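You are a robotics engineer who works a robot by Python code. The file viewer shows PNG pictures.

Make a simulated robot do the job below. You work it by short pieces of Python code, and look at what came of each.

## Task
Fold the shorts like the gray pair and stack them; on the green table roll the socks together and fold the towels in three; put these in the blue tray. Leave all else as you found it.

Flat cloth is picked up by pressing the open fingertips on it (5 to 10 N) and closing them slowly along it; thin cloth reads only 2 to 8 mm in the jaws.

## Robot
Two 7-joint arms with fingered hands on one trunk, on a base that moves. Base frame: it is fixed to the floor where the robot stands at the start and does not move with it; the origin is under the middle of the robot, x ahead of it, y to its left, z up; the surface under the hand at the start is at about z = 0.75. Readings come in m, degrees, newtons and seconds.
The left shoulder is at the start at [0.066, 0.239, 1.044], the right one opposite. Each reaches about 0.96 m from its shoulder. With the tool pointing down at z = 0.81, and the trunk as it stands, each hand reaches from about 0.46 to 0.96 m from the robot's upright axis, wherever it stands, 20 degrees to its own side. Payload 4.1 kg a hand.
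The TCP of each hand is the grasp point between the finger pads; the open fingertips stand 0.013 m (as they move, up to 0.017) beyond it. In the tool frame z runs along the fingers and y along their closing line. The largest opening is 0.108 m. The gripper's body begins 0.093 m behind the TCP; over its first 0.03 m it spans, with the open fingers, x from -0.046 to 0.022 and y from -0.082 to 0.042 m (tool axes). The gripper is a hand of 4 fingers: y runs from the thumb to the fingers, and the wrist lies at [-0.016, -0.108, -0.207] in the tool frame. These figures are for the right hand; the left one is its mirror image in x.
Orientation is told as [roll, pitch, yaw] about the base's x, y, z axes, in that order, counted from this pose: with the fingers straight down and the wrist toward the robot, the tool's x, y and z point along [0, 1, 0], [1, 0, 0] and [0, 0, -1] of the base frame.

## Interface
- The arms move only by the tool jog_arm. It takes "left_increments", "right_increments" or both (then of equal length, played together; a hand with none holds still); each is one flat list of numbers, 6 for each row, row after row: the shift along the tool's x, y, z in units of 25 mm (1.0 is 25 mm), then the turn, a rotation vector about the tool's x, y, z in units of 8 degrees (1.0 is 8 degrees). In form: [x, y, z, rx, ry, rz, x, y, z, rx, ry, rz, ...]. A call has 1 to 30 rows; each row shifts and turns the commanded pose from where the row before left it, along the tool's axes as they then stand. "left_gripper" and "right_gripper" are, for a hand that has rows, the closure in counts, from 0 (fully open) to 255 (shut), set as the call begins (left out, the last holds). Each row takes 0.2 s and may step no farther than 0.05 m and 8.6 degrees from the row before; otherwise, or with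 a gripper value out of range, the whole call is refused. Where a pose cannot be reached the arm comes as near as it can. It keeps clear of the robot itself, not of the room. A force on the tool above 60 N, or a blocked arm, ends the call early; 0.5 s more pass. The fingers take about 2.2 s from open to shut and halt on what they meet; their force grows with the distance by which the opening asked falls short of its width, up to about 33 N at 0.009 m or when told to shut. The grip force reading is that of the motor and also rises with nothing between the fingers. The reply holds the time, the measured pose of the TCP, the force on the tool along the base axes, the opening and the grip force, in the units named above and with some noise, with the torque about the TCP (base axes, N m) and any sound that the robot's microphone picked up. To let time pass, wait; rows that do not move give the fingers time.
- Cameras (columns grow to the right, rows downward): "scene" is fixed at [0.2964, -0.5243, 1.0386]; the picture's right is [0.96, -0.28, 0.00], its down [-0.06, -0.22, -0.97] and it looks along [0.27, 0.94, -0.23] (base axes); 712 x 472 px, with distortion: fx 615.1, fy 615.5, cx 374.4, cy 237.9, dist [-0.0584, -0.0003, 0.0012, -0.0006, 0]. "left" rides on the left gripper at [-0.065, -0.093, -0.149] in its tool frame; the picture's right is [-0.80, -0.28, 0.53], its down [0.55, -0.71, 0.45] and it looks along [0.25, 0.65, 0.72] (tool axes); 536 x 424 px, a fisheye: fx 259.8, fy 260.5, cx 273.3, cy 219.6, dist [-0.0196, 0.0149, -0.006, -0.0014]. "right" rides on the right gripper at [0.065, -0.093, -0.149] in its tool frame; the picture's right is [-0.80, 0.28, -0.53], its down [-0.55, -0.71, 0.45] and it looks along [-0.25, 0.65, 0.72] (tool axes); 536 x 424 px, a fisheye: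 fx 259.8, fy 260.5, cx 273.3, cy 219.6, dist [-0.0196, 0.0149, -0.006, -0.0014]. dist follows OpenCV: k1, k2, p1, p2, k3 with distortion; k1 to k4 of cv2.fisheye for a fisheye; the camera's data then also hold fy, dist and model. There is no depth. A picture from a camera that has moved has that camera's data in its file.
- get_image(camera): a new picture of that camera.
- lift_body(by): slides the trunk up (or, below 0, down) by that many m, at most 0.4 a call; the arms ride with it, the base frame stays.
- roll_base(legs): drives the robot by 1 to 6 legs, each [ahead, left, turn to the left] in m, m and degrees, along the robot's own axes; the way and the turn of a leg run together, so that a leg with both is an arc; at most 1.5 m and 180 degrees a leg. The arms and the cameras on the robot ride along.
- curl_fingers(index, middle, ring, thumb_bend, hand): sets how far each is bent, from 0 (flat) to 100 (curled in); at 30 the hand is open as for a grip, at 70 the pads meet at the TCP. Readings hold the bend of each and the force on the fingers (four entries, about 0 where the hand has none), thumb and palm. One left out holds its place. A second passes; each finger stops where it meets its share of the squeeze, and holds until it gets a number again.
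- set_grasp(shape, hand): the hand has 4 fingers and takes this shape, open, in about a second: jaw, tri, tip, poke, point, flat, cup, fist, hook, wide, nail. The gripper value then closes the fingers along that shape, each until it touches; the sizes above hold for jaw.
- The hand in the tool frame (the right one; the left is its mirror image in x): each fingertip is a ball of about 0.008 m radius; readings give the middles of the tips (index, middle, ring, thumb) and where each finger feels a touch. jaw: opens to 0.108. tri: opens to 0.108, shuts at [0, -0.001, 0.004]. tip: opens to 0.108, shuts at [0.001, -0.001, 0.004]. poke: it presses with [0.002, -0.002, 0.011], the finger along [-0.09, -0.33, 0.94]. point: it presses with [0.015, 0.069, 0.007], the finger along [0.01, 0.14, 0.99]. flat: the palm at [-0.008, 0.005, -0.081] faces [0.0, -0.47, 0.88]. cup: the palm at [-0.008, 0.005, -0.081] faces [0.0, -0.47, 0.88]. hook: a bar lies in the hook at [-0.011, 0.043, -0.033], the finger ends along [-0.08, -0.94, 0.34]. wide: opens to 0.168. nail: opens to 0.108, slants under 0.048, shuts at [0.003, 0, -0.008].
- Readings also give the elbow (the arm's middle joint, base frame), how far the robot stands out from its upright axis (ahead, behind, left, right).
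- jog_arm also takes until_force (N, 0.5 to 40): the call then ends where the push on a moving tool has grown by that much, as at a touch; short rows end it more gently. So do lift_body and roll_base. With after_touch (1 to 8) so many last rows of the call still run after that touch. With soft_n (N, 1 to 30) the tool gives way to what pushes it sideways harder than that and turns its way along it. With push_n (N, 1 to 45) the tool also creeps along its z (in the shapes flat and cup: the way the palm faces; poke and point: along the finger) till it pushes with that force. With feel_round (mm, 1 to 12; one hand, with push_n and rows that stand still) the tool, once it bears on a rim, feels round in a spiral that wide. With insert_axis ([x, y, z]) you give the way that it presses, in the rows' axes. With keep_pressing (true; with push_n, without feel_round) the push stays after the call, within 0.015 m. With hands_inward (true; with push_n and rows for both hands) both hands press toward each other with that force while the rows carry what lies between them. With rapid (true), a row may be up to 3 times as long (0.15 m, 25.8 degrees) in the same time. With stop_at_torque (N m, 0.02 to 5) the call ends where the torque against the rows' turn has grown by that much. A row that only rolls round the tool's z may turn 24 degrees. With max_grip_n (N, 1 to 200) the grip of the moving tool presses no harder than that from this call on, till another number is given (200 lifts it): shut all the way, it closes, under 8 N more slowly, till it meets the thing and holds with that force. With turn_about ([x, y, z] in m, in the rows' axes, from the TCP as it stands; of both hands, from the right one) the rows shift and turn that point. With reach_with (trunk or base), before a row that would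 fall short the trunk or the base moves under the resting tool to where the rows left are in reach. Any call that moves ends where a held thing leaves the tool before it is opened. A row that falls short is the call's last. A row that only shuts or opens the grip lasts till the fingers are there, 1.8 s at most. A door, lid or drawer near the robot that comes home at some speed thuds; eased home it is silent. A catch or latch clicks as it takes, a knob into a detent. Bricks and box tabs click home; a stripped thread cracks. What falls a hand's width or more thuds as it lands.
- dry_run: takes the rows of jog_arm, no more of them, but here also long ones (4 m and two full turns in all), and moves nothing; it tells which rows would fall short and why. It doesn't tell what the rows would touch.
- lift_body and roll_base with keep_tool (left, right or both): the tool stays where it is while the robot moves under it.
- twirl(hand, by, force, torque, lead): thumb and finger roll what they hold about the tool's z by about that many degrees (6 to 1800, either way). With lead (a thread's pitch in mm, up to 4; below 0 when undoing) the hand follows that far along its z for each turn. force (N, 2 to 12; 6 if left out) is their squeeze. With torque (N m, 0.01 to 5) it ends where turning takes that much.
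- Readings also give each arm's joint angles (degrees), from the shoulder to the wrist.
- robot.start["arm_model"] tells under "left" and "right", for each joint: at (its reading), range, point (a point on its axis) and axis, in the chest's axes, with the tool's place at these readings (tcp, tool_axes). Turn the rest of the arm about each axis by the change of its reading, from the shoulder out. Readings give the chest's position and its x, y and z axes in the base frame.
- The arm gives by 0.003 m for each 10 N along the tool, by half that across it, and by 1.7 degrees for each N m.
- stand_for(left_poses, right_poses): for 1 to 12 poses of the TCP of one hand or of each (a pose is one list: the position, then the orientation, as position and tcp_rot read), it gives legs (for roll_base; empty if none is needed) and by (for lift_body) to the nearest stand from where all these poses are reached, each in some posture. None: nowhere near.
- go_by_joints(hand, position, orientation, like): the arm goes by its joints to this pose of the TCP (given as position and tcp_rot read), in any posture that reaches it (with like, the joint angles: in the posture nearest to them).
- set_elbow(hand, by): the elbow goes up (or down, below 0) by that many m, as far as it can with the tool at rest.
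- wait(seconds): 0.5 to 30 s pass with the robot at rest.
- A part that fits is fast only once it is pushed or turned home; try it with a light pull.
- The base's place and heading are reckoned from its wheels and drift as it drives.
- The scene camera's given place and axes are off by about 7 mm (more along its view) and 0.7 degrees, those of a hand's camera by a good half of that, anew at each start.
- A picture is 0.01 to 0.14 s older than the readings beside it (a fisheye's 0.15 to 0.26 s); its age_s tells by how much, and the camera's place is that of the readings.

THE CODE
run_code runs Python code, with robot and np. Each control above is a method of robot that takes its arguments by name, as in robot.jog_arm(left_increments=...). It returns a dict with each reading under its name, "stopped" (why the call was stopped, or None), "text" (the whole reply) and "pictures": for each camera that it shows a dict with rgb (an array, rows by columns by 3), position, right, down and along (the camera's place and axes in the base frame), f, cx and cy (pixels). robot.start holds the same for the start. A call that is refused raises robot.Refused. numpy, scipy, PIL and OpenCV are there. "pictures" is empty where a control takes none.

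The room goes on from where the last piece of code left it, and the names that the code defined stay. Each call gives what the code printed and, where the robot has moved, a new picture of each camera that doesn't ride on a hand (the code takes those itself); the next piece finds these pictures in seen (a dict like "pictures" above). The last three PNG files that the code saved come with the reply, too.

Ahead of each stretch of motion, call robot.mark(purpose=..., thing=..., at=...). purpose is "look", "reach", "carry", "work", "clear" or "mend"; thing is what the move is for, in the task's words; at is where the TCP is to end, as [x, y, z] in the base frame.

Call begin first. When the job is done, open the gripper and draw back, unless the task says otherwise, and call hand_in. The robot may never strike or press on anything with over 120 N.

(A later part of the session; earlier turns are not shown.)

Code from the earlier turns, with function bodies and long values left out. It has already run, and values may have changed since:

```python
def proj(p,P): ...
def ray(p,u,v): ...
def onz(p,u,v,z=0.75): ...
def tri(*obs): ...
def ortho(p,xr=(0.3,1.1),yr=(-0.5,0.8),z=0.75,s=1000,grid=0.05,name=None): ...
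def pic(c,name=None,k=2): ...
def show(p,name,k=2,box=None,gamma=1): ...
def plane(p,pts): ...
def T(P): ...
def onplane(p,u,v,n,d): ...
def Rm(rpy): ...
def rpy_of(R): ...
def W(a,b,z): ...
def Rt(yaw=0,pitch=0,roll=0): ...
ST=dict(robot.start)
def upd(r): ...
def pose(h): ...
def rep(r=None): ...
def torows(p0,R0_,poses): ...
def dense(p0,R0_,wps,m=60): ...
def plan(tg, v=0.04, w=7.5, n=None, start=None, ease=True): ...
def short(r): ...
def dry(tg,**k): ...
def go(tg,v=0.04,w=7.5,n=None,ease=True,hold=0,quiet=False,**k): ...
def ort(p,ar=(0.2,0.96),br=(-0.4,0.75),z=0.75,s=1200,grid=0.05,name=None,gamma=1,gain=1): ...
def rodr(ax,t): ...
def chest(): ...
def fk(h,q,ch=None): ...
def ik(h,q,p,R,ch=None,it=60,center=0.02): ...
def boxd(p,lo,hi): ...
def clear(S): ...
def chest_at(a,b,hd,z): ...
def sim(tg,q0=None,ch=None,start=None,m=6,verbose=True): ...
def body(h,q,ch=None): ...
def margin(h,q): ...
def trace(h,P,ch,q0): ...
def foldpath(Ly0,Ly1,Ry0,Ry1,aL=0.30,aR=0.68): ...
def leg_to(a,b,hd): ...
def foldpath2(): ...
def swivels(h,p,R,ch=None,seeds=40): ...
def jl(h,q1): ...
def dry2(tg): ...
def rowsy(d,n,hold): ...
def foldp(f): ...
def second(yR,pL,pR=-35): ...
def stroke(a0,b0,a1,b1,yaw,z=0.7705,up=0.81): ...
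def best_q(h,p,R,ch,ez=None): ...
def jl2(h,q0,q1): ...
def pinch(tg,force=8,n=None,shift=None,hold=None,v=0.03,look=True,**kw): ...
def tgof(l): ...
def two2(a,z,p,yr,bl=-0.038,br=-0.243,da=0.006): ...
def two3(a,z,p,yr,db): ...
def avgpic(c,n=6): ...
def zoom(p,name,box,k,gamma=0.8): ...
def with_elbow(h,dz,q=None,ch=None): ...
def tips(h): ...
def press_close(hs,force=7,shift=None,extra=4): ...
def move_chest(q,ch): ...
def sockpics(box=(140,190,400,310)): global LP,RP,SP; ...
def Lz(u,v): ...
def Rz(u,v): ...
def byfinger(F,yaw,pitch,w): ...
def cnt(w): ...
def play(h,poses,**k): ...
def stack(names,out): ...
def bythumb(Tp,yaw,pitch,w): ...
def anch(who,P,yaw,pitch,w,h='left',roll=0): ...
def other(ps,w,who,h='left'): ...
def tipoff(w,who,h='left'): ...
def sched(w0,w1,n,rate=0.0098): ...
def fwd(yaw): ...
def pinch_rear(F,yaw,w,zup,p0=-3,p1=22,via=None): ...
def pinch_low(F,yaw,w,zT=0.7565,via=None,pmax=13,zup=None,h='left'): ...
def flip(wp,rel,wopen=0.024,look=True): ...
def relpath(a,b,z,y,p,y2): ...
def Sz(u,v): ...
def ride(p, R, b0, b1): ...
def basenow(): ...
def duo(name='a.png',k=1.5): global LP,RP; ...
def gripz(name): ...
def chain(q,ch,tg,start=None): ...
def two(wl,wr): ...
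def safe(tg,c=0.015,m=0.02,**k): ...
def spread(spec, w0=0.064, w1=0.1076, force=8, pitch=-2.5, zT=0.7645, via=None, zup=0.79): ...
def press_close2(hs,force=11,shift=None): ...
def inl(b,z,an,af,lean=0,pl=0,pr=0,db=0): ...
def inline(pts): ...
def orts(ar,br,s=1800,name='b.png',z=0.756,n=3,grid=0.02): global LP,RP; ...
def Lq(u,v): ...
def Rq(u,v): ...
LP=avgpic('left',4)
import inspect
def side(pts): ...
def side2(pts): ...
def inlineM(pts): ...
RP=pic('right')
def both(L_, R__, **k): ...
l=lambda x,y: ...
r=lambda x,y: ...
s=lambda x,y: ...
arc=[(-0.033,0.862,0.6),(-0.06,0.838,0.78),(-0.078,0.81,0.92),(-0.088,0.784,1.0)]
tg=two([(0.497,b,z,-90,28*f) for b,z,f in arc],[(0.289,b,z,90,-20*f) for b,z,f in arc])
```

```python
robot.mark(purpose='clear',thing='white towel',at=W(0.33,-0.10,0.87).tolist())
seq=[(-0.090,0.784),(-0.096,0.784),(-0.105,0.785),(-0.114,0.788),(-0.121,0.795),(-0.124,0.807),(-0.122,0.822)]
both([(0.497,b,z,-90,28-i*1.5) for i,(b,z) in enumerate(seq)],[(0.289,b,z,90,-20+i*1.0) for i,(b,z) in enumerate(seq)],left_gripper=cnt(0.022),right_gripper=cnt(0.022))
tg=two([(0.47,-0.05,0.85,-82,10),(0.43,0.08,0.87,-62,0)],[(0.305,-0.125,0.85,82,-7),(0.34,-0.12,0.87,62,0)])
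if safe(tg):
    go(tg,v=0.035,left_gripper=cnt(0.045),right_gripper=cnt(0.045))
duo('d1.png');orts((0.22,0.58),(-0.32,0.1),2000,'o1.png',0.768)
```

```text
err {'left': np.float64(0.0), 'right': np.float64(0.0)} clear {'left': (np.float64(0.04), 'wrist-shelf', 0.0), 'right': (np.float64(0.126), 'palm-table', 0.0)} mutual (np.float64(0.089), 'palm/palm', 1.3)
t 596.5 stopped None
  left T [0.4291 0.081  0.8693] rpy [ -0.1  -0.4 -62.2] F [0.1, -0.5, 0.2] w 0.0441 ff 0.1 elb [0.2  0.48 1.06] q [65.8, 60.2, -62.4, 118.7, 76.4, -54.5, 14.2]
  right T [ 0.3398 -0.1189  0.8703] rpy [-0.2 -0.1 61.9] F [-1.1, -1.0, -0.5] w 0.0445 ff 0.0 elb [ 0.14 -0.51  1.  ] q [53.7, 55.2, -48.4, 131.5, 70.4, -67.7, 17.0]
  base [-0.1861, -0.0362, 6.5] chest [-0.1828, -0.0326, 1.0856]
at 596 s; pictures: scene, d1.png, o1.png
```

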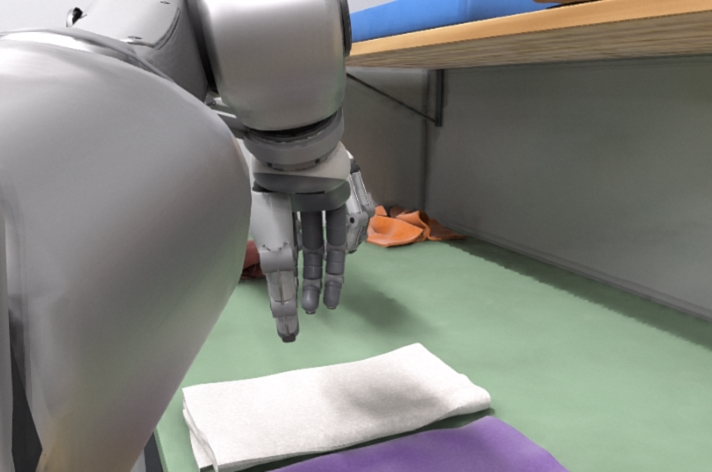

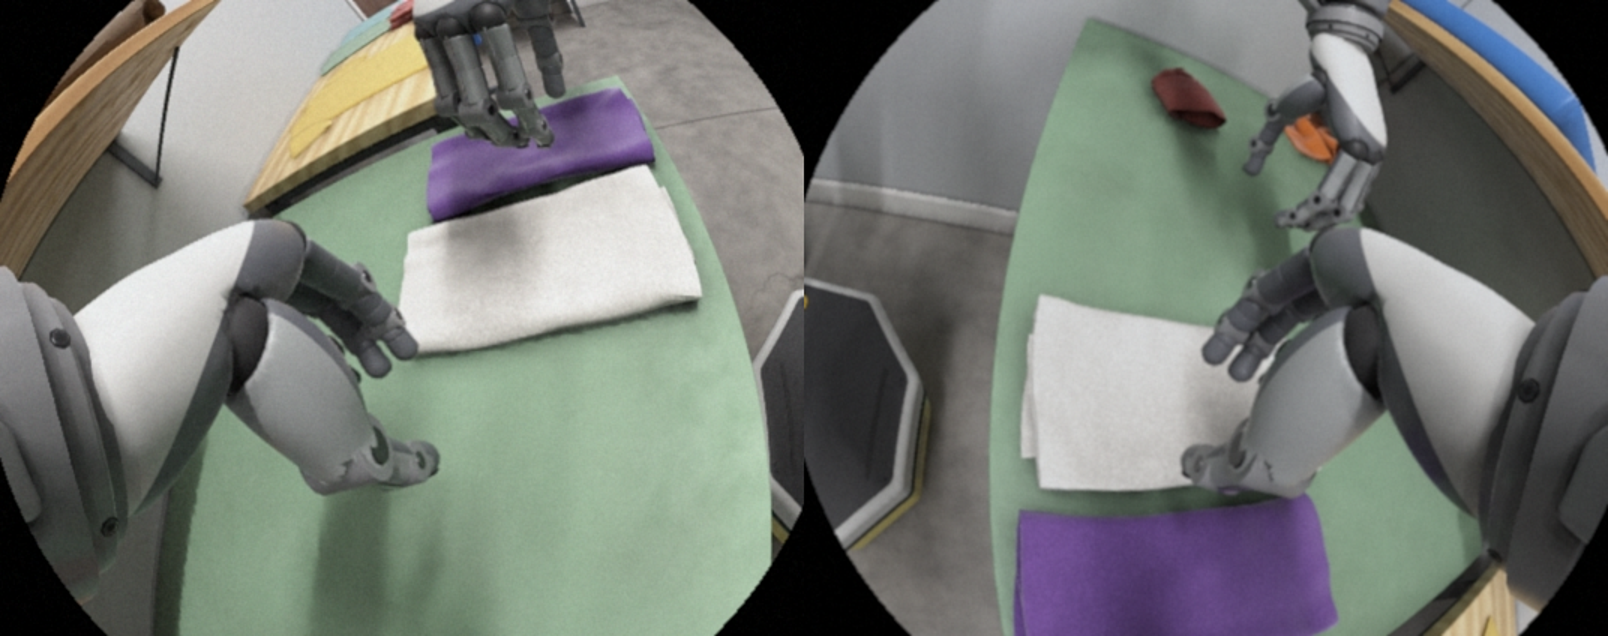

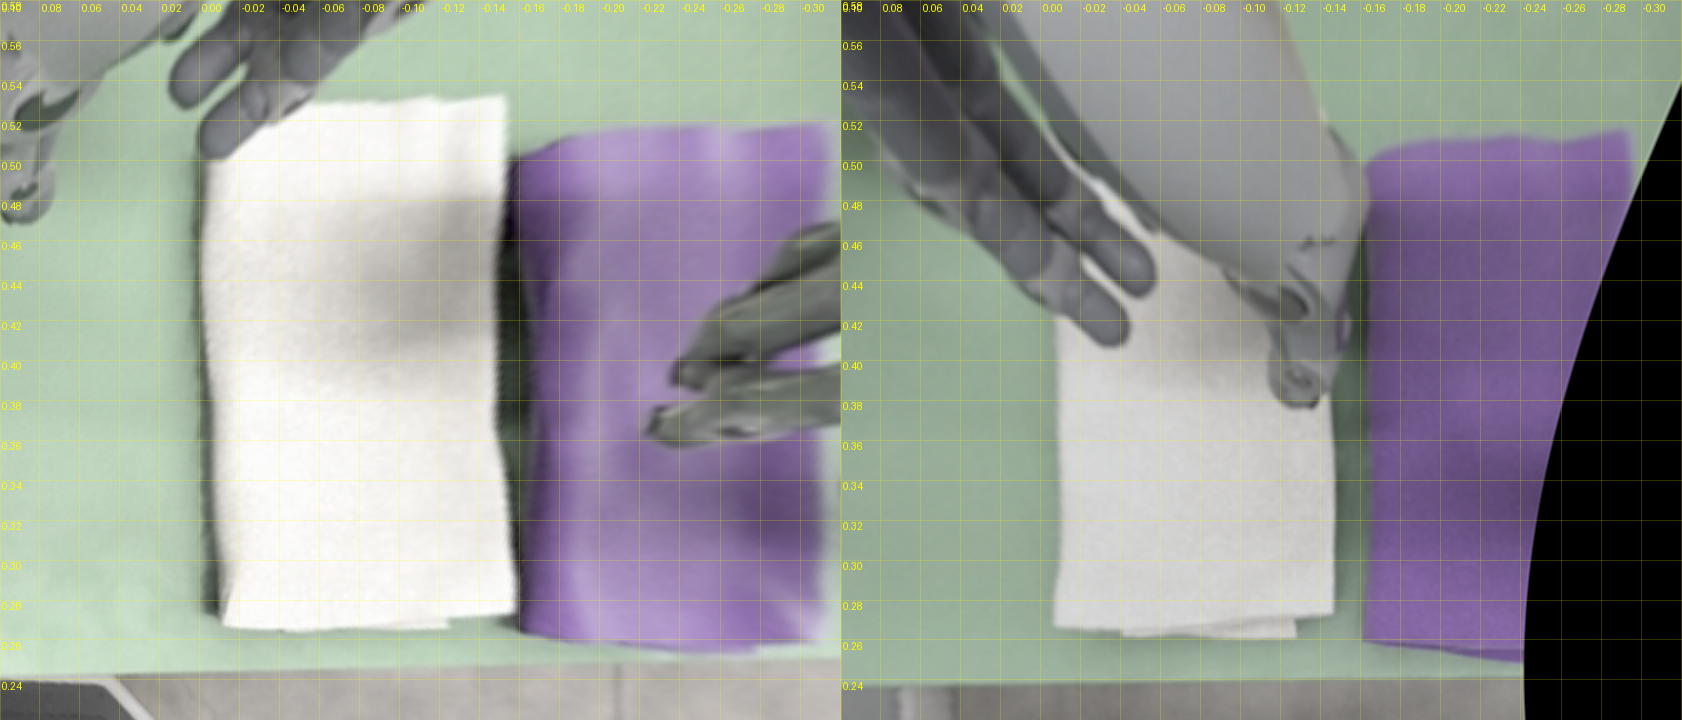

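```python
S=avgpic('scene',8) if 'n' in inspect.signature(avgpic).parameters else avgpic('scene')
zoom(S,'z3.png',(335,195,485,260),10,0.8)
R_=avgpic('right');zoom(R_,'z2.png',(300,55,390,125),10,0.7)
```

```text
at 596 s; pictures: z3.png, z2.png
```

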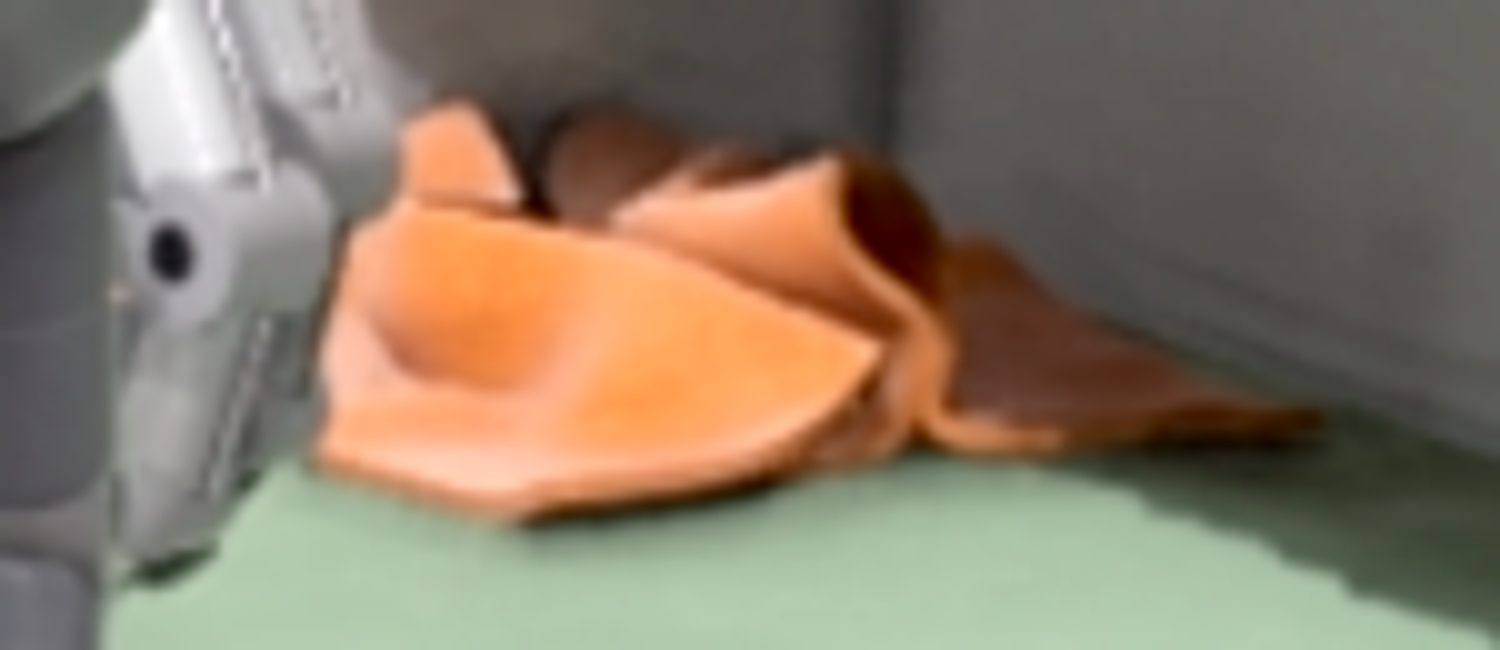

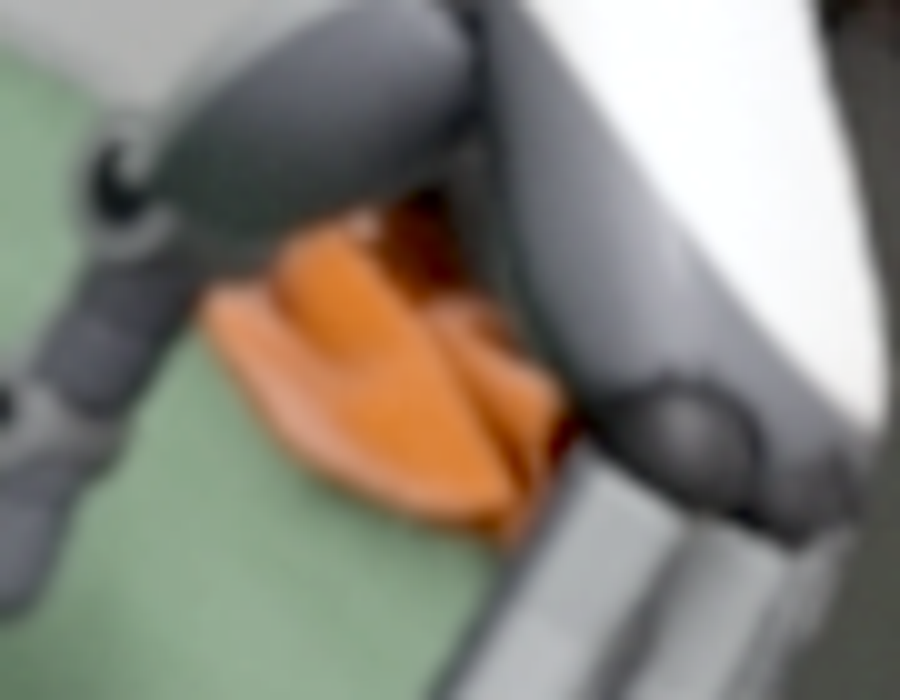

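```python
b0=basenow();print(b0)
# hands first to ride poses
pre=two([(0.40,0.20,0.86,-30,0),(0.36,0.28,0.85,-8,0)],[(0.33,-0.17,0.86,50,0),(0.31,-0.22,0.85,35,0)])
q,_,_,_=sim(pre,verbose=2)
for b1 in [(0.0,0.0,12),(0.02,0.0,15),(-0.02,0.0,15),(0.03,0.0,20)]:
    print('---',b1)
    ch=chest_at(*b1,1.087)
    for k in np.linspace(0,1,6):
        bb=tuple(np.array(b0)*(1-k)+np.array(b1)*k);c=chest_at(*bb,1.087)
        print([clear(body(h,q[h],c)) for h in q],end=' ')
    print()
    print({h:np.round(T(fk(h,q[h],ch)[0]),3) for h in q})
    t=T(fk('left',q['left'],ch)[0])
    tg={'left':[(W(0.56,0.47,0.835),Rt(5,-8)),(W(0.66,0.49,0.81),Rt(5,-8)),(W(0.76,0.497,0.79),Rt(5,-0.8)),(W(0.76,0.497,0.765),Rt(5,-0.8))]}
    sim(tg,q0=q,ch=ch,verbose=2)
```

```text
(np.float64(-0.18949375792452747), np.float64(-0.005980443766191704), -2.6999999999999993)
0 {'left': ([66, 60, -62, 119, 76, -55, 14], [0.2, 0.47, 1.07]), 'right': ([54, 55, -49, 132, 70, -67, 17], [0.14, -0.52, 1.0])}
1 {'left': ([53, 75, -59, 131, 55, -58, 49], [0.12, 0.55, 1.07]), 'right': ([48, 62, -48, 136, 64, -66, 27], [0.1, -0.55, 1.0])}
2 {'left': ([43, 85, -56, 139, 43, -63, 72], [0.05, 0.58, 1.09]), 'right': ([40, 68, -44, 141, 54, -69, 41], [0.05, -0.58, 0.99])}
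err {'left': np.float64(0.0), 'right': np.float64(0.0)} clear {'left': (np.float64(0.071), 'elbow-lwall', 2.0), 'right': (np.float64(0.149), 'palm-table', 2.0)} mutual (np.float64(0.107), 'fing/fing', 0.0)
--- (0.0, 0.0, 12)
[(np.float64(0.073), 'elbow-lwall'), (np.float64(0.152), 'palm-table')] [(np.float64(0.06), 'elbow-lwall'), (np.float64(0.152), 'palm-table')] [(np.float64(0.05), 'elbow-lwall'), (np.float64(0.152), 'palm-table')] [(np.float64(0.04), 'elbow-lwall'), (np.float64(0.152), 'palm-table')] [(np.float64(0.033), 'elbow-lwall'), (np.float64(0.108), 'wrist-shelf')] [(np.float64(0.027), 'elbow-lwall'), (np.float64(0.067), 'wrist-shelf')] 
{'left': array([0.455, 0.414, 0.854]), 'right': array([ 0.536, -0.082,  0.853])}
0 {'left': ([43, 85, -56, 139, 43, -63, 72], [0.08, 0.63, 1.09])}
1 {'left': ([44, 78, -58, 119, 39, -51, 62], [0.12, 0.62, 1.05])}
2 {'left': ([52, 65, -61, 98, 44, -47, 51], [0.19, 0.59, 1.02])}
3 {'left': ([65, 48, -66, 65, 64, -48, 30], [0.31, 0.51, 1.03])}
4 {'left': ([63, 46, -65, 63, 62, -46, 29], [0.31, 0.5, 1.01])}
err {'left': np.float64(0.0)} clear {'left': (np.float64(0.027), 'elbow-lwall', 0.0)} mutual (np.float64(0.353), 'upper/upper', 3.0)
--- (0.02, 0.0, 15)
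[(np.float64(0.073), 'elbow-lwall'), (np.float64(0.152), 'palm-table')] [(np.float64(0.058), 'elbow-lwall'), (np.float64(0.152), 'palm-table')] [(np.float64(0.046), 'elbow-lwall'), (np.float64(0.152), 'palm-table')] [(np.float64(0.036), 'elbow-lwall'), (np.float64(0.136), 'wrist-shelf')] [(np.float64(0.029), 'elbow-lwall'), (np.float64(0.087), 'wrist-shelf')] [(np.float64(0.023), 'elbow-lwall'), (np.float64(0.043), 'wrist-shelf')] 
{'left': array([0.453, 0.438, 0.854]), 'right': array([ 0.559, -0.054,  0.853])}
0 {'left': ([43, 85, -56, 139, 43, -63, 72], [0.06, 0.63, 1.09])}
1 {'left': ([45, 75, -58, 120, 38, -52, 61], [0.12, 0.62, 1.05])}
2 {'left': ([53, 63, -61, 99, 44, -48, 51], [0.2, 0.59, 1.02])}
3 {'left': ([66, 46, -66, 68, 62, -49, 31], [0.31, 0.52, 1.02])}
4 {'left': ([64, 44, -66, 66, 61, -47, 31], [0.31, 0.51, 1.01])}
err {'left': np.float64(0.0)} clear {'left': (np.float64(0.023), 'elbow-lwall', 0.0)} mutual (np.float64(0.353), 'upper/upper', 3.0)
--- (-0.02, 0.0, 15)
[(np.float64(0.073), 'elbow-lwall'), (np.float64(0.152), 'palm-table')] [(np.float64(0.058), 'elbow-lwall'), (np.float64(0.152), 'palm-table')] [(np.float64(0.046), 'elbow-lwall'), (np.float64(0.152), 'palm-table')] [(np.float64(0.036), 'elbow-lwall'), (np.float64(0.152), 'palm-table')] [(np.float64(0.029), 'elbow-lwall'), (np.float64(0.116), 'wrist-shelf')] [(np.float64(0.023), 'elbow-lwall'), (np.float64(0.078), 'wrist-shelf')] 
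{'left': array([0.413, 0.438, 0.854]), 'right': array([ 0.519, -0.054,  0.853])}
0 {'left': ([43, 85, -56, 139, 43, -63, 72], [0.02, 0.63, 1.09])}
1 {'left': ([49, 70, -59, 114, 41, -52, 58], [0.11, 0.61, 1.04])}
2 {'left': ([57, 58, -63, 91, 46, -47, 47], [0.19, 0.57, 1.02])}
3 {'left': ([70, 38, -66, 51, 68, -47, 21], [0.31, 0.47, 1.03])}
4 {'left': ([68, 36, -66, 48, 67, -45, 20], [0.31, 0.46, 1.01])}
err {'left': np.float64(0.0)} clear {'left': (np.float64(0.023), 'elbow-lwall', 0.0)} mutual (np.float64(0.353), 'upper/upper', 3.2)
--- (0.03, 0.0, 20)
[(np.float64(0.073), 'elbow-lwall'), (np.float64(0.152), 'palm-table')] [(np.float64(0.055), 'elbow-lwall'), (np.float64(0.152), 'palm-table')] [(np.float64(0.041), 'elbow-lwall'), (np.float64(0.152), 'palm-table')] [(np.float64(0.031), 'elbow-lwall'), (np.float64(0.121), 'wrist-shelf')] [(np.float64(0.024), 'elbow-lwall'), (np.float64(0.071), 'wrist-shelf')] [(np.float64(0.022), 'elbow-lwall'), (np.float64(0.023), 'wrist-shelf')] 
{'left': array([0.423, 0.474, 0.854]), 'right': array([ 0.572, -0.006,  0.853])}
0 {'left': ([43, 85, -56, 139, 43, -63, 72], [0.02, 0.63, 1.09])}
1 {'left': ([49, 69, -60, 119, 39, -54, 58], [0.11, 0.62, 1.03])}
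2 {'left': ([56, 57, -63, 97, 44, -49, 49], [0.19, 0.59, 1.01])}
3 {'left': ([69, 39, -67, 64, 63, -49, 29], [0.31, 0.51, 1.02])}
4 {'left': ([67, 38, -67, 61, 61, -47, 28], [0.31, 0.5, 1.01])}
err {'left': np.float64(0.0)} clear {'left': (np.float64(0.022), 'elbow-lwall', 0.0)} mutual (np.float64(0.351), 'cam/fing', 1.7)
at 596 s; pictures: none, as the robot has not moved
```

```python
def ridecheck(q,b1,z=1.087,n=6):
    b0=basenow();out=[]
    for k in np.linspace(0,1,n):
        bb=tuple(np.array(b0)*(1-k)+np.array(b1)*k);c=chest_at(*bb,z)
        out.append(min(clear(body(h,q[h],c)) for h in q))
    ch=chest_at(*b1,z);print('ride',min(out),{h:np.round(T(fk(h,q[h],ch)[0]),3).tolist() for h in q});return min(out)[0]
pre=two([(0.47,0.19,0.85,-35,-5),(0.53,0.28,0.822,-8,-12)],[(0.335,-0.16,0.865,56,0),(0.32,-0.20,0.855,48,0)])
q,err,worst,mut=sim(pre,verbose=2)
b1=(0.0,0.0,12)
if ridecheck(q,b1)>0.025 and min(w[0] for w in worst.values())>0.025:
    robot.mark(purpose='reach',thing='orange towel',at=W(0.76,0.497,0.765).tolist())
    go(pre,v=0.04,quiet=True)
    r=robot.roll_base(legs=[leg_to(*b1)]);upd(r);rep()
    duo('d1.png');orts((0.60,0.96),(0.36,0.76),2200,'o1.png',0.756)
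```

```text
0 {'left': ([66, 60, -62, 119, 76, -55, 14], [0.2, 0.47, 1.07]), 'right': ([54, 55, -49, 132, 70, -67, 17], [0.14, -0.52, 1.0])}
1 {'left': ([54, 69, -59, 119, 57, -50, 37], [0.14, 0.53, 1.05]), 'right': ([51, 61, -48, 133, 69, -65, 20], [0.11, -0.55, 1.01])}
2 {'left': ([43, 67, -54, 111, 32, -53, 61], [0.12, 0.53, 1.0]), 'right': ([45, 67, -47, 138, 64, -63, 27], [0.07, -0.57, 1.01])}
err {'left': np.float64(0.0), 'right': np.float64(0.0)} clear {'left': (np.float64(0.12), 'elbow-lwall', 1.5), 'right': (np.float64(0.154), 'palm-table', 2.0)} mutual (np.float64(0.107), 'fing/fing', 0.0)
ride (np.float64(0.043), 'wrist-shelf') {'left': [0.62, 0.458, 0.826], 'right': [0.54, -0.06, 0.858]}
t 601.2 stopped None
  left T [0.6211 0.4568 0.8226] rpy [  0.1 -12.1   6.8] F [0.3, -0.1, 1.6] w 0.0441 ff 0.1 elb [0.16 0.6  1.  ] q [43.2, 66.8, -53.3, 111.4, 31.7, -54.1, 61.6]
  right T [ 0.5386 -0.0615  0.8551] rpy [ 0.1  0.3 62.6] F [1.1, -2.6, -0.5] w 0.0445 ff 0.1 elb [ 0.39 -0.48  1.  ] q [43.2, 66.2, -44.0, 137.8, 64.1, -65.2, 25.9]
  base [-0.0067, 0.0017, 20.6] chest [-0.0013, 0.0024, 1.0865]
at 601 s; pictures: scene, d1.png, o1.png
```

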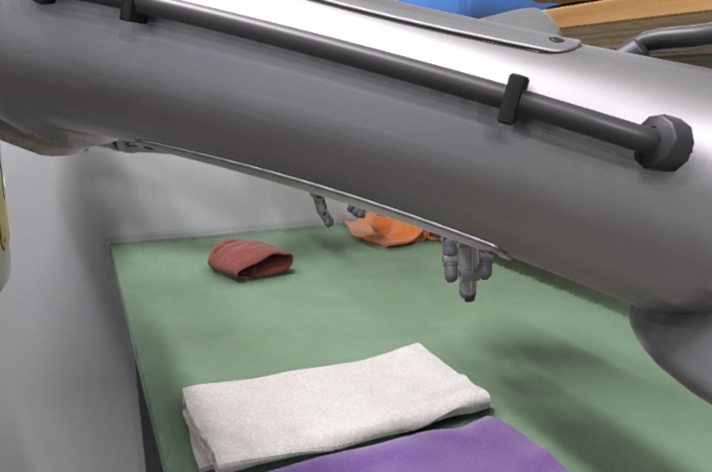

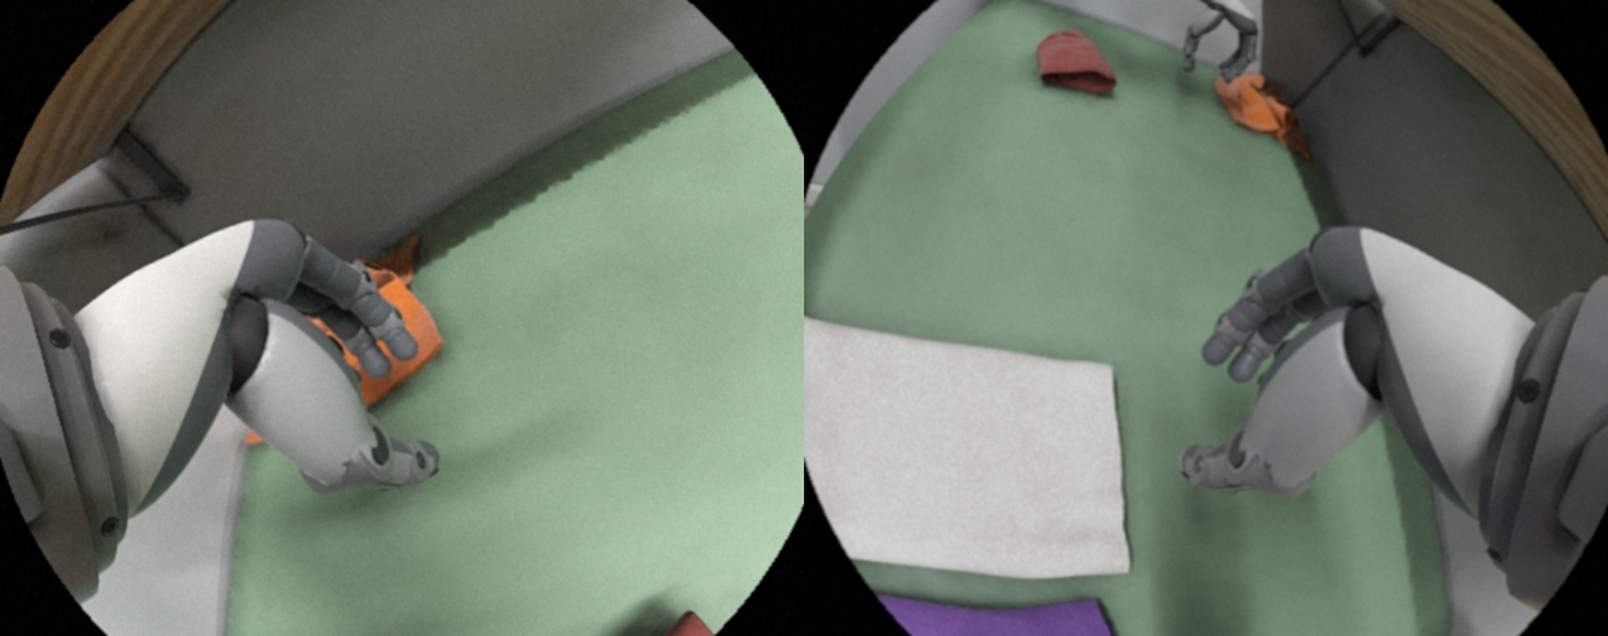

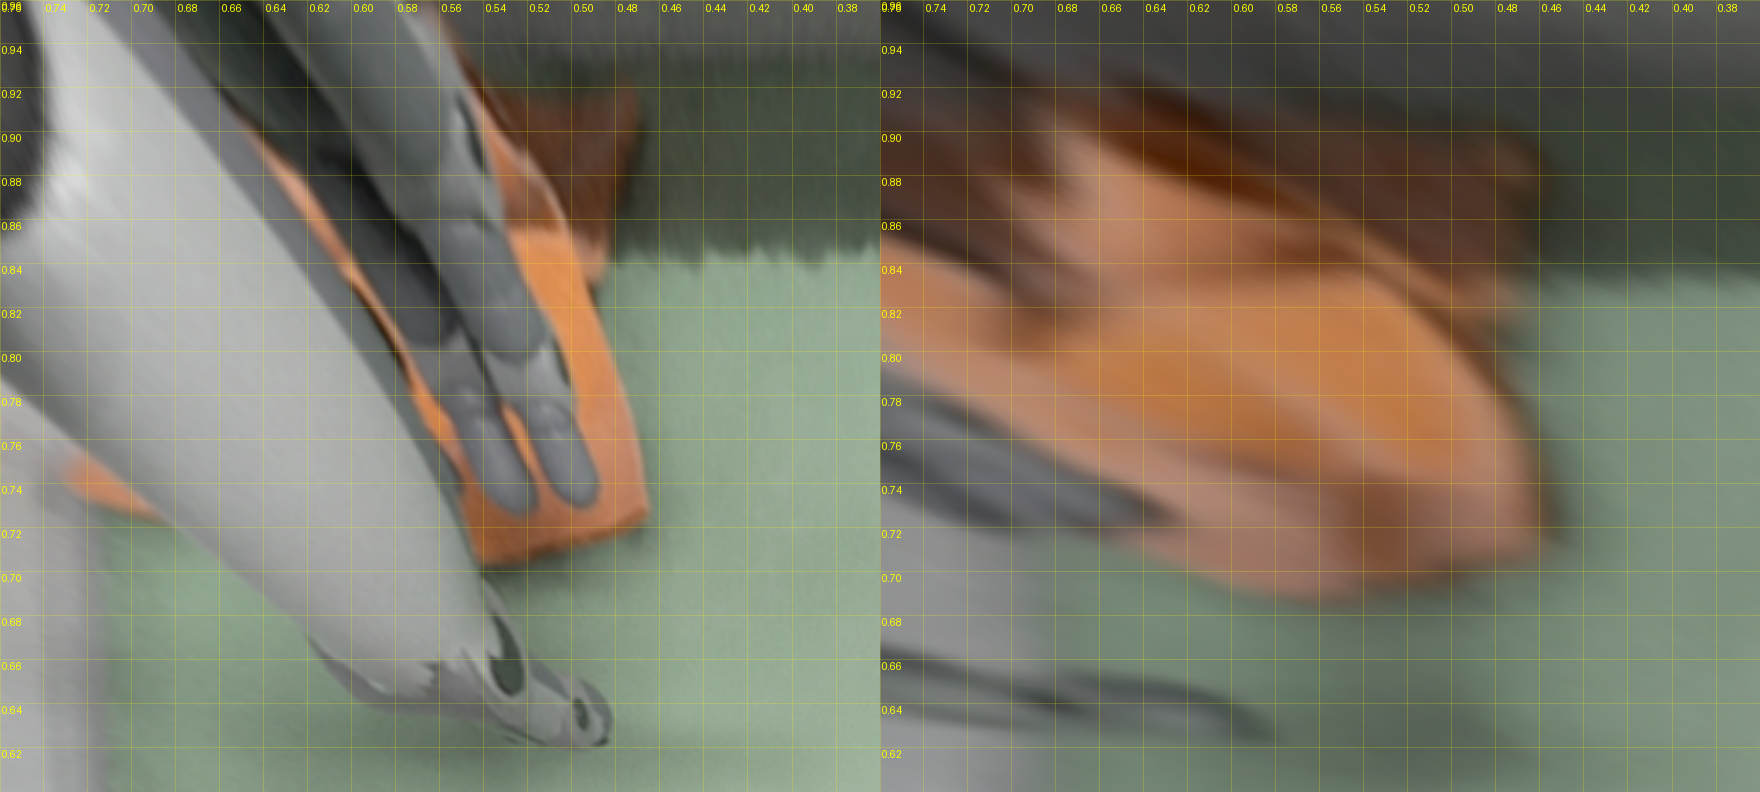

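```python
L=avgpic('left');R_=avgpic('right')
zoom(L,'z1.png',(230,140,320,280),8,0.8);zoom(R_,'z2.png',(265,40,350,115),11,0.7)
X,e=tri((L,443/1.5,343/1.5),(S,386.5,246.5));print('corner',np.round(T(X),4),e)
X,e=tri((L,402/1.5,279/1.5),(S,423,229.5));print('ramp top',np.round(T(X),4),e)
for nm,(u,v) in [('nose',(414,241.5)),('foot',(427,239)),('far corner',(467,237))]:
    w=ray(S,u,v);c=np.array(S['position'])
    for b in [0.475,0.49]:
        tc,tw=T(c),T(c+w)-T(c);k=(b-tc[1])/tw[1];print(nm,np.round(tc+k*tw,3))
```

```text
corner [0.7227 0.4646 0.7543] [array([1.1, 2.9]), array([ 1.2, -1.3])]
ramp top [0.8125 0.4851 0.7735] [array([0.3, 0.6]), array([ 0.2, -0.4])]
nose [0.786 0.475 0.753]
nose [0.794 0.49  0.749]
foot [0.816 0.475 0.755]
foot [0.825 0.49  0.751]
far corner [0.912 0.475 0.75 ]
far corner [0.922 0.49  0.745]
at 601 s; pictures: z1.png, z2.png
```

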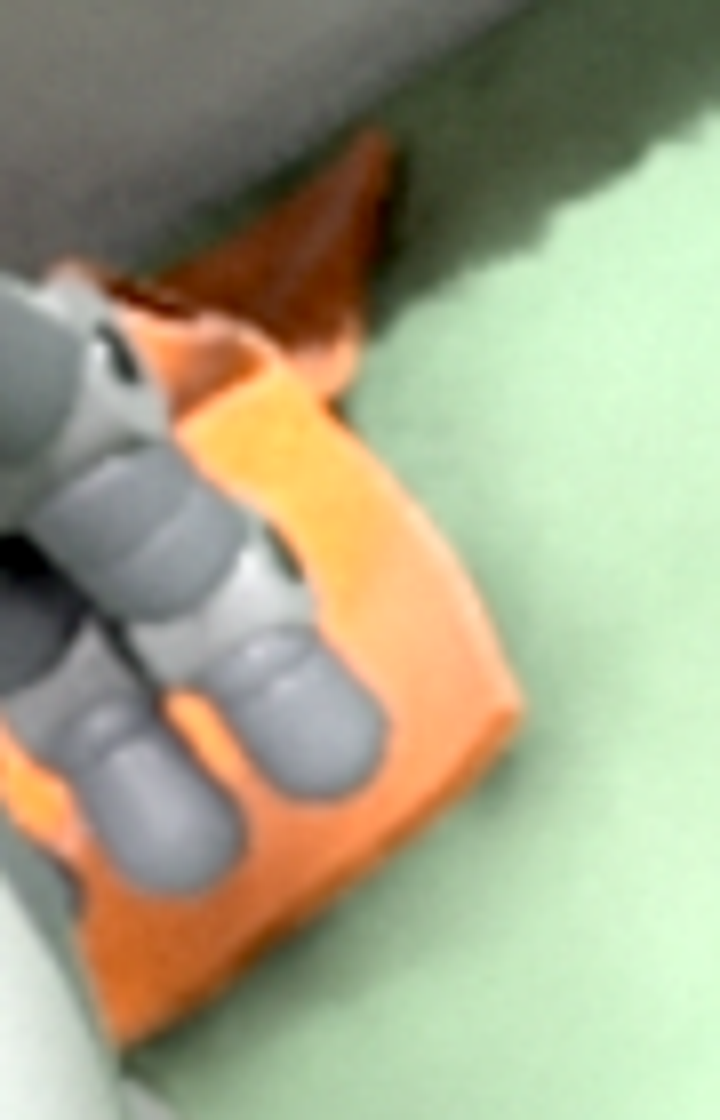

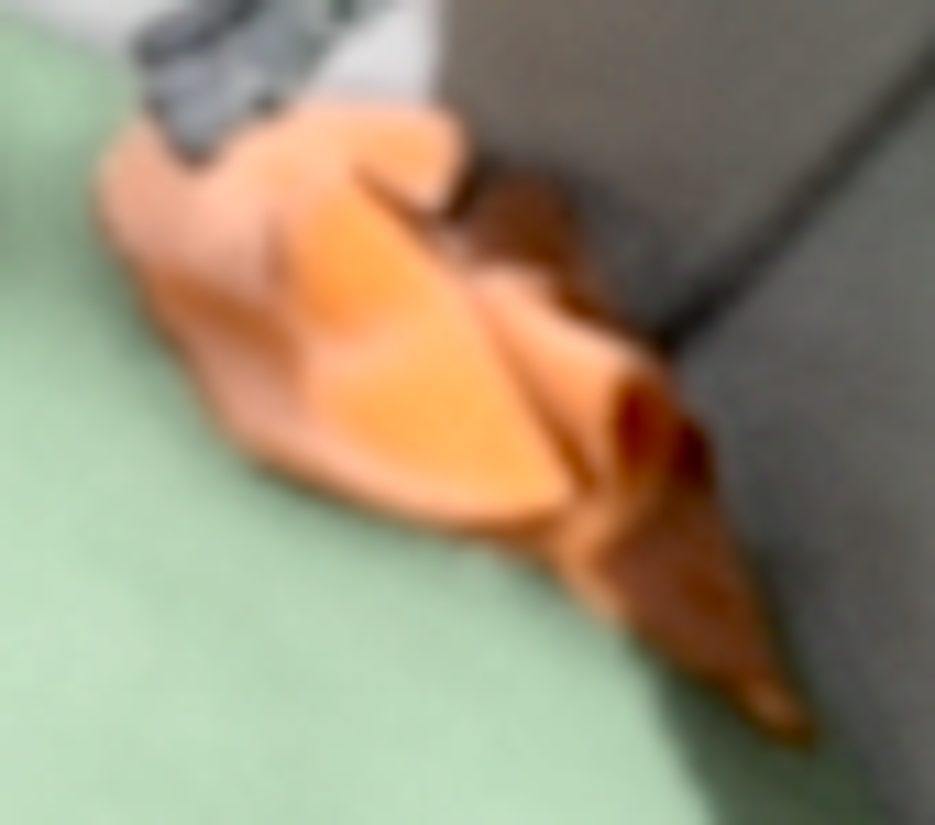

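```python
th=np.array([0.728,0.4885]);d=np.array([np.cos(np.radians(14)),np.sin(np.radians(14))])
P1=anch('T',(th[0],th[1],0.7625),14,-20,0.045,'left');print(T(P1[0]))
tg={'left':[(W(0.69,0.478,0.812),Rt(11,-17)),(P1[0]+[0,0,0.02],P1[1]),P1]}
th2=th-0.03*d
P2=anch('T',(th2[0],th2[1],0.7625),14,-20,0.045,'left')
if safe(tg):
    go(tg,v=0.025,quiet=True)
    duo('d0.png')
    upd(robot.jog_arm(left_increments=[0.]*12,push_n=6));print(np.round(tips('left'),4),ST['left_wrist_force'])
    p,Rr=pose('left');dl=W(th2[0],th2[1],0)-W(th[0],th[1],0)
    play('left',[(p+dl*k,Rr) for k in [0.15,0.4,0.65,0.88,1.0]],push_n=6);rep();print(np.round(tips('left'),4))
    duo('d1.png');gripz('g1.png')
```

```text
[0.75560658 0.49296556 0.77583524]
err {'left': np.float64(0.0)} clear {'left': (np.float64(0.056), 'elbow-lwall', 0.0)} mutual (np.float64(0.355), 'upper/upper', 3.0)
[[0.7871 0.4905 0.782 ]
 [0.782  0.5098 0.7815]
 [0.7779 0.5271 0.786 ]
 [0.7287 0.4886 0.7625]] [-0.5, -0.2, 4.2]
t 605.7 stopped None
  left T [0.7312 0.4857 0.7729] rpy [  0.2 -20.1  13.9] F [2.8, 1.5, 10.5] w 0.0441 ff 0.0 elb [0.23 0.54 0.93] q [44.7, 49.9, -52.3, 84.7, 16.6, -45.4, 63.7]
  right T [ 0.5386 -0.0623  0.8548] rpy [ 0.1  0.2 62.6] F [0.2, -2.4, -0.6] w 0.0445 ff 0.1 elb [ 0.38 -0.48  1.  ] q [43.1, 66.2, -44.0, 137.7, 64.1, -65.1, 25.9]
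  base [-0.0068, 0.0017, 20.6] chest [-0.0014, 0.0014, 1.087]
[[0.7619 0.4835 0.7798]
 [0.7569 0.5027 0.7793]
 [0.7528 0.52   0.7838]
 [0.7074 0.4821 0.7613]]
at 606 s; pictures: scene, d0.png, d1.png, g1.png
```

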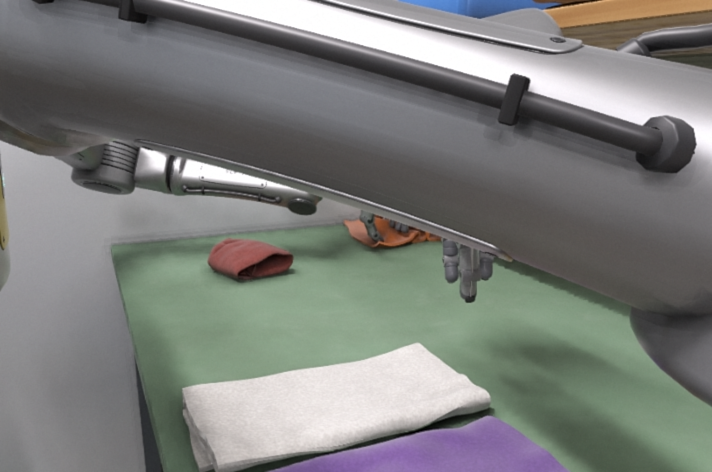

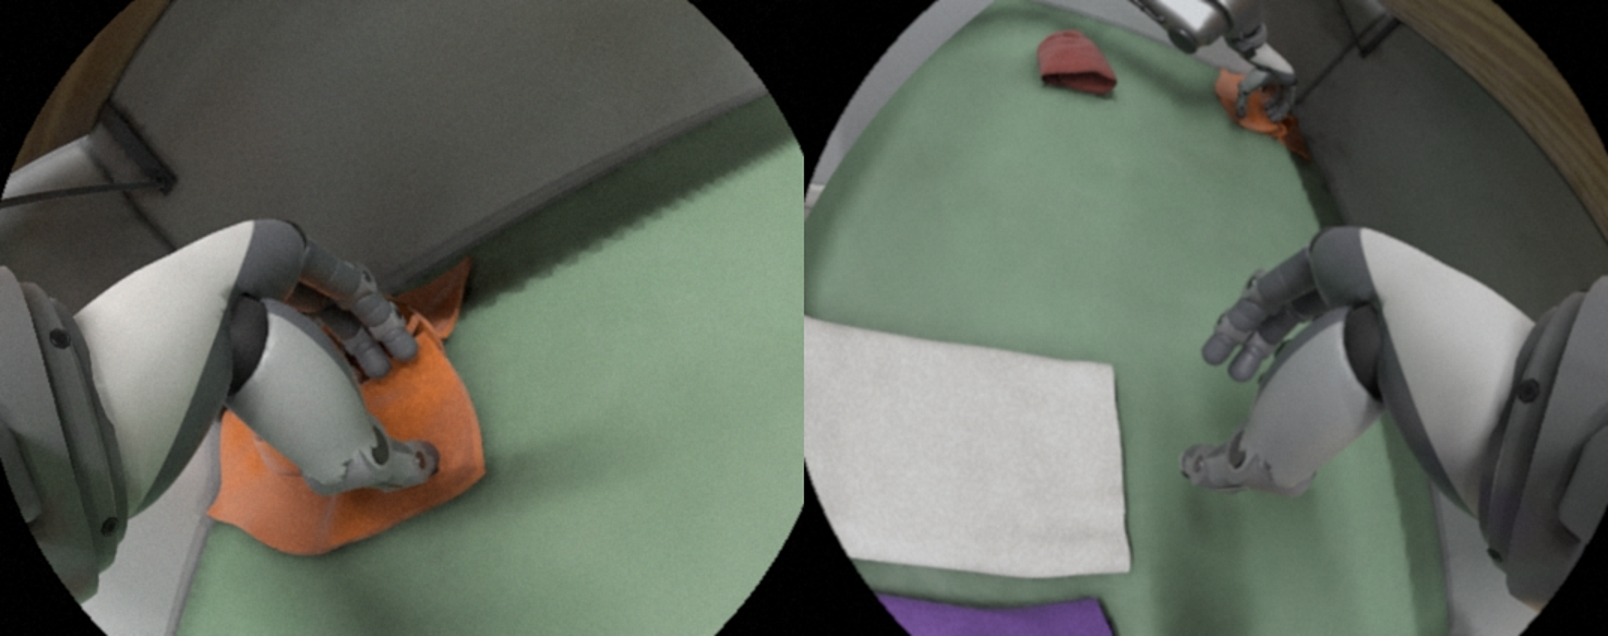

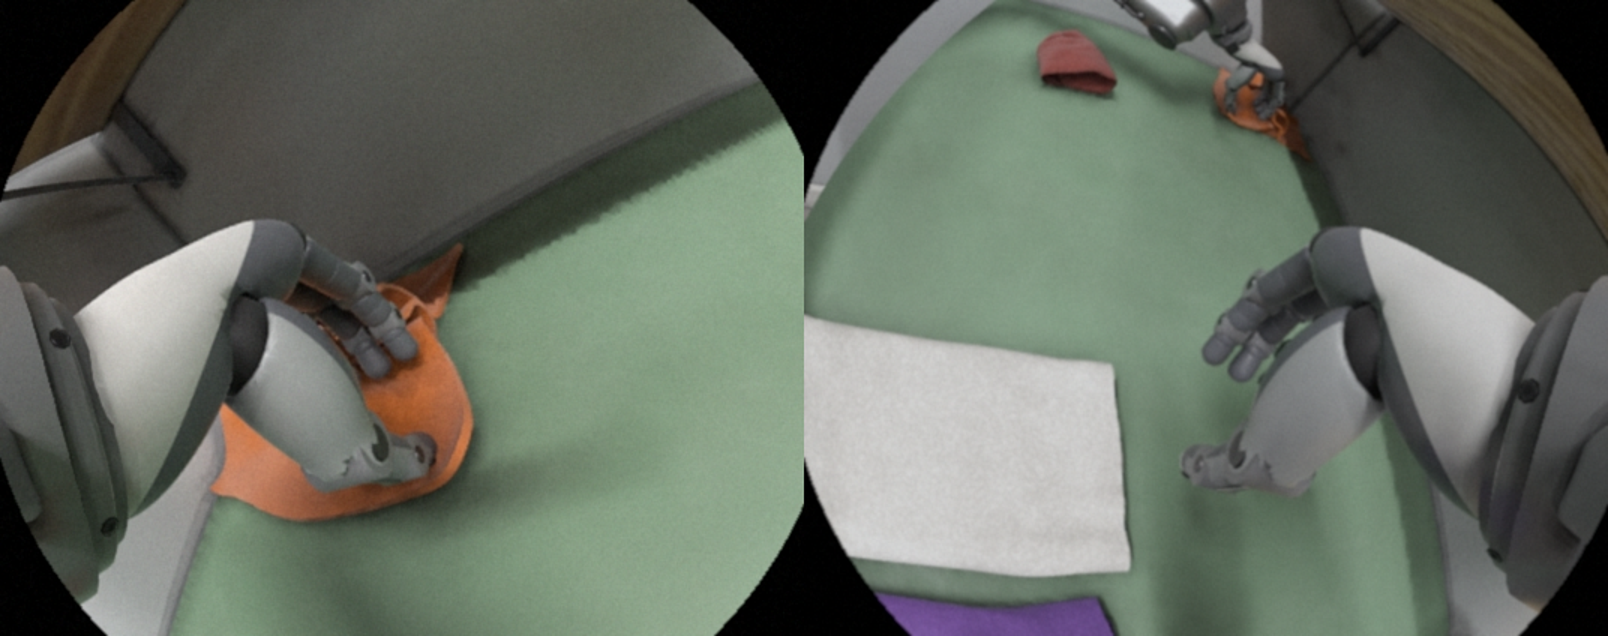

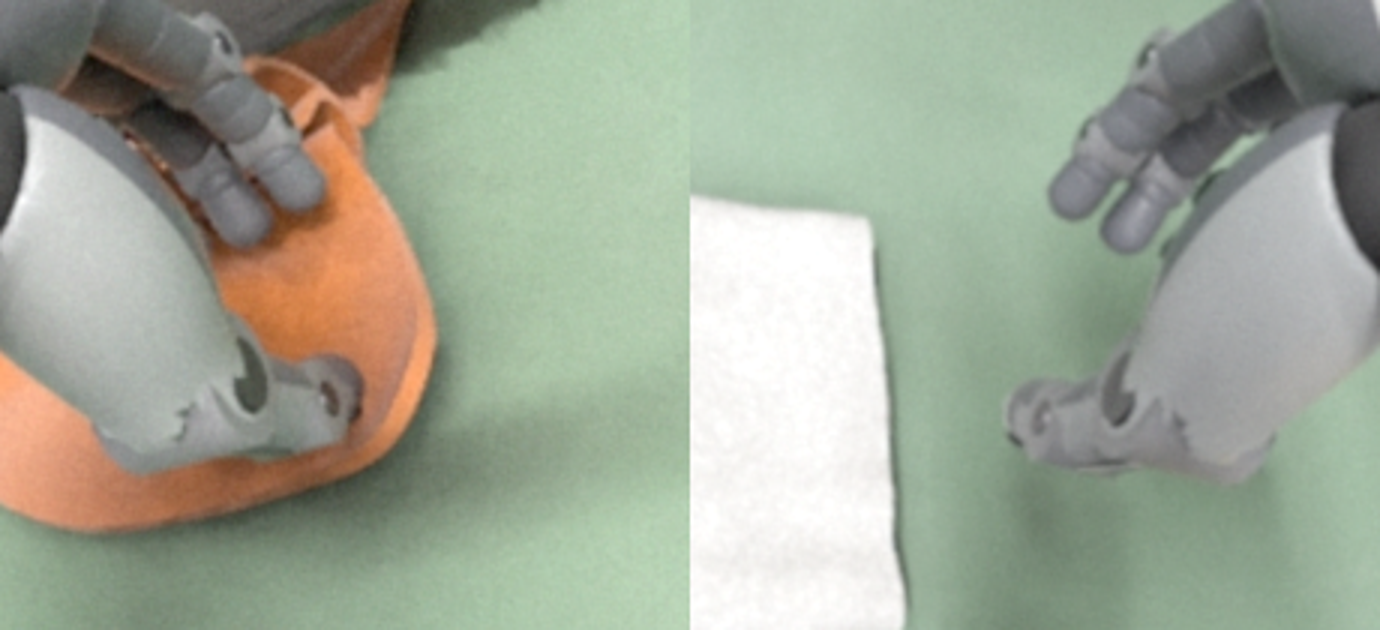

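```python
t=tips('left')[3]
play('left',[anch('T',(t[0],t[1],0.7618),14,p,0.045,'left') for p in [-16,-10,-4,-0.8,-0.8]]);print(np.round(tips('left'),4),ST['left_wrist_force'])
press_close2(['left'],12)
tl=T(pose('left')[0])
robot.mark(purpose='carry',thing='orange towel',at=W(0.30,0.21,0.775).tolist())
go({'left':[(W(tl[0],tl[1],0.783),Rt(14,-2)),(W(tl[0]-0.02,tl[1]-0.025,0.795),Rt(8,-4))]},v=0.014)
duo('d1.png');gripz('g1.png')
```

```text
[[0.7567 0.4835 0.7602]
 [0.757  0.5028 0.7609]
 [0.7507 0.5192 0.7636]
 [0.7232 0.4838 0.7637]] [0.9, 0.2, 6.5]
pressed {'left': ([0.7606, 0.76, 0.7627, 0.7613], [1.1, 0.4, 11.4])} None
closed {'left': ([[0.7504, 0.48, 0.7603], [0.7452, 0.4997, 0.7601], [0.7372, 0.5159, 0.7628], [0.7311, 0.4834, 0.7648]], [-0.2, -0.9, 13.0], 0.0074)}
t 611.9 stopped None
  left T [0.7166 0.4628 0.787 ] rpy [ 0.1 -3.5  8.2] F [-0.1, 0.4, -1.5] w 0.0012 ff 32.6 elb [0.26 0.54 0.99] q [54.9, 52.2, -56.8, 85.3, 45.4, -55.6, 46.7]
  right T [ 0.5388 -0.0618  0.8549] rpy [ 0.1  0.3 62.6] F [1.2, -2.1, -0.4] w 0.0445 ff 0.1 elb [ 0.38 -0.48  1.  ] q [43.2, 66.2, -44.0, 137.8, 64.1, -65.1, 26.0]
  base [-0.0068, 0.0017, 20.6] chest [-0.0005, 0.0024, 1.0869]
at 612 s; pictures: scene, d1.png, g1.png
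```

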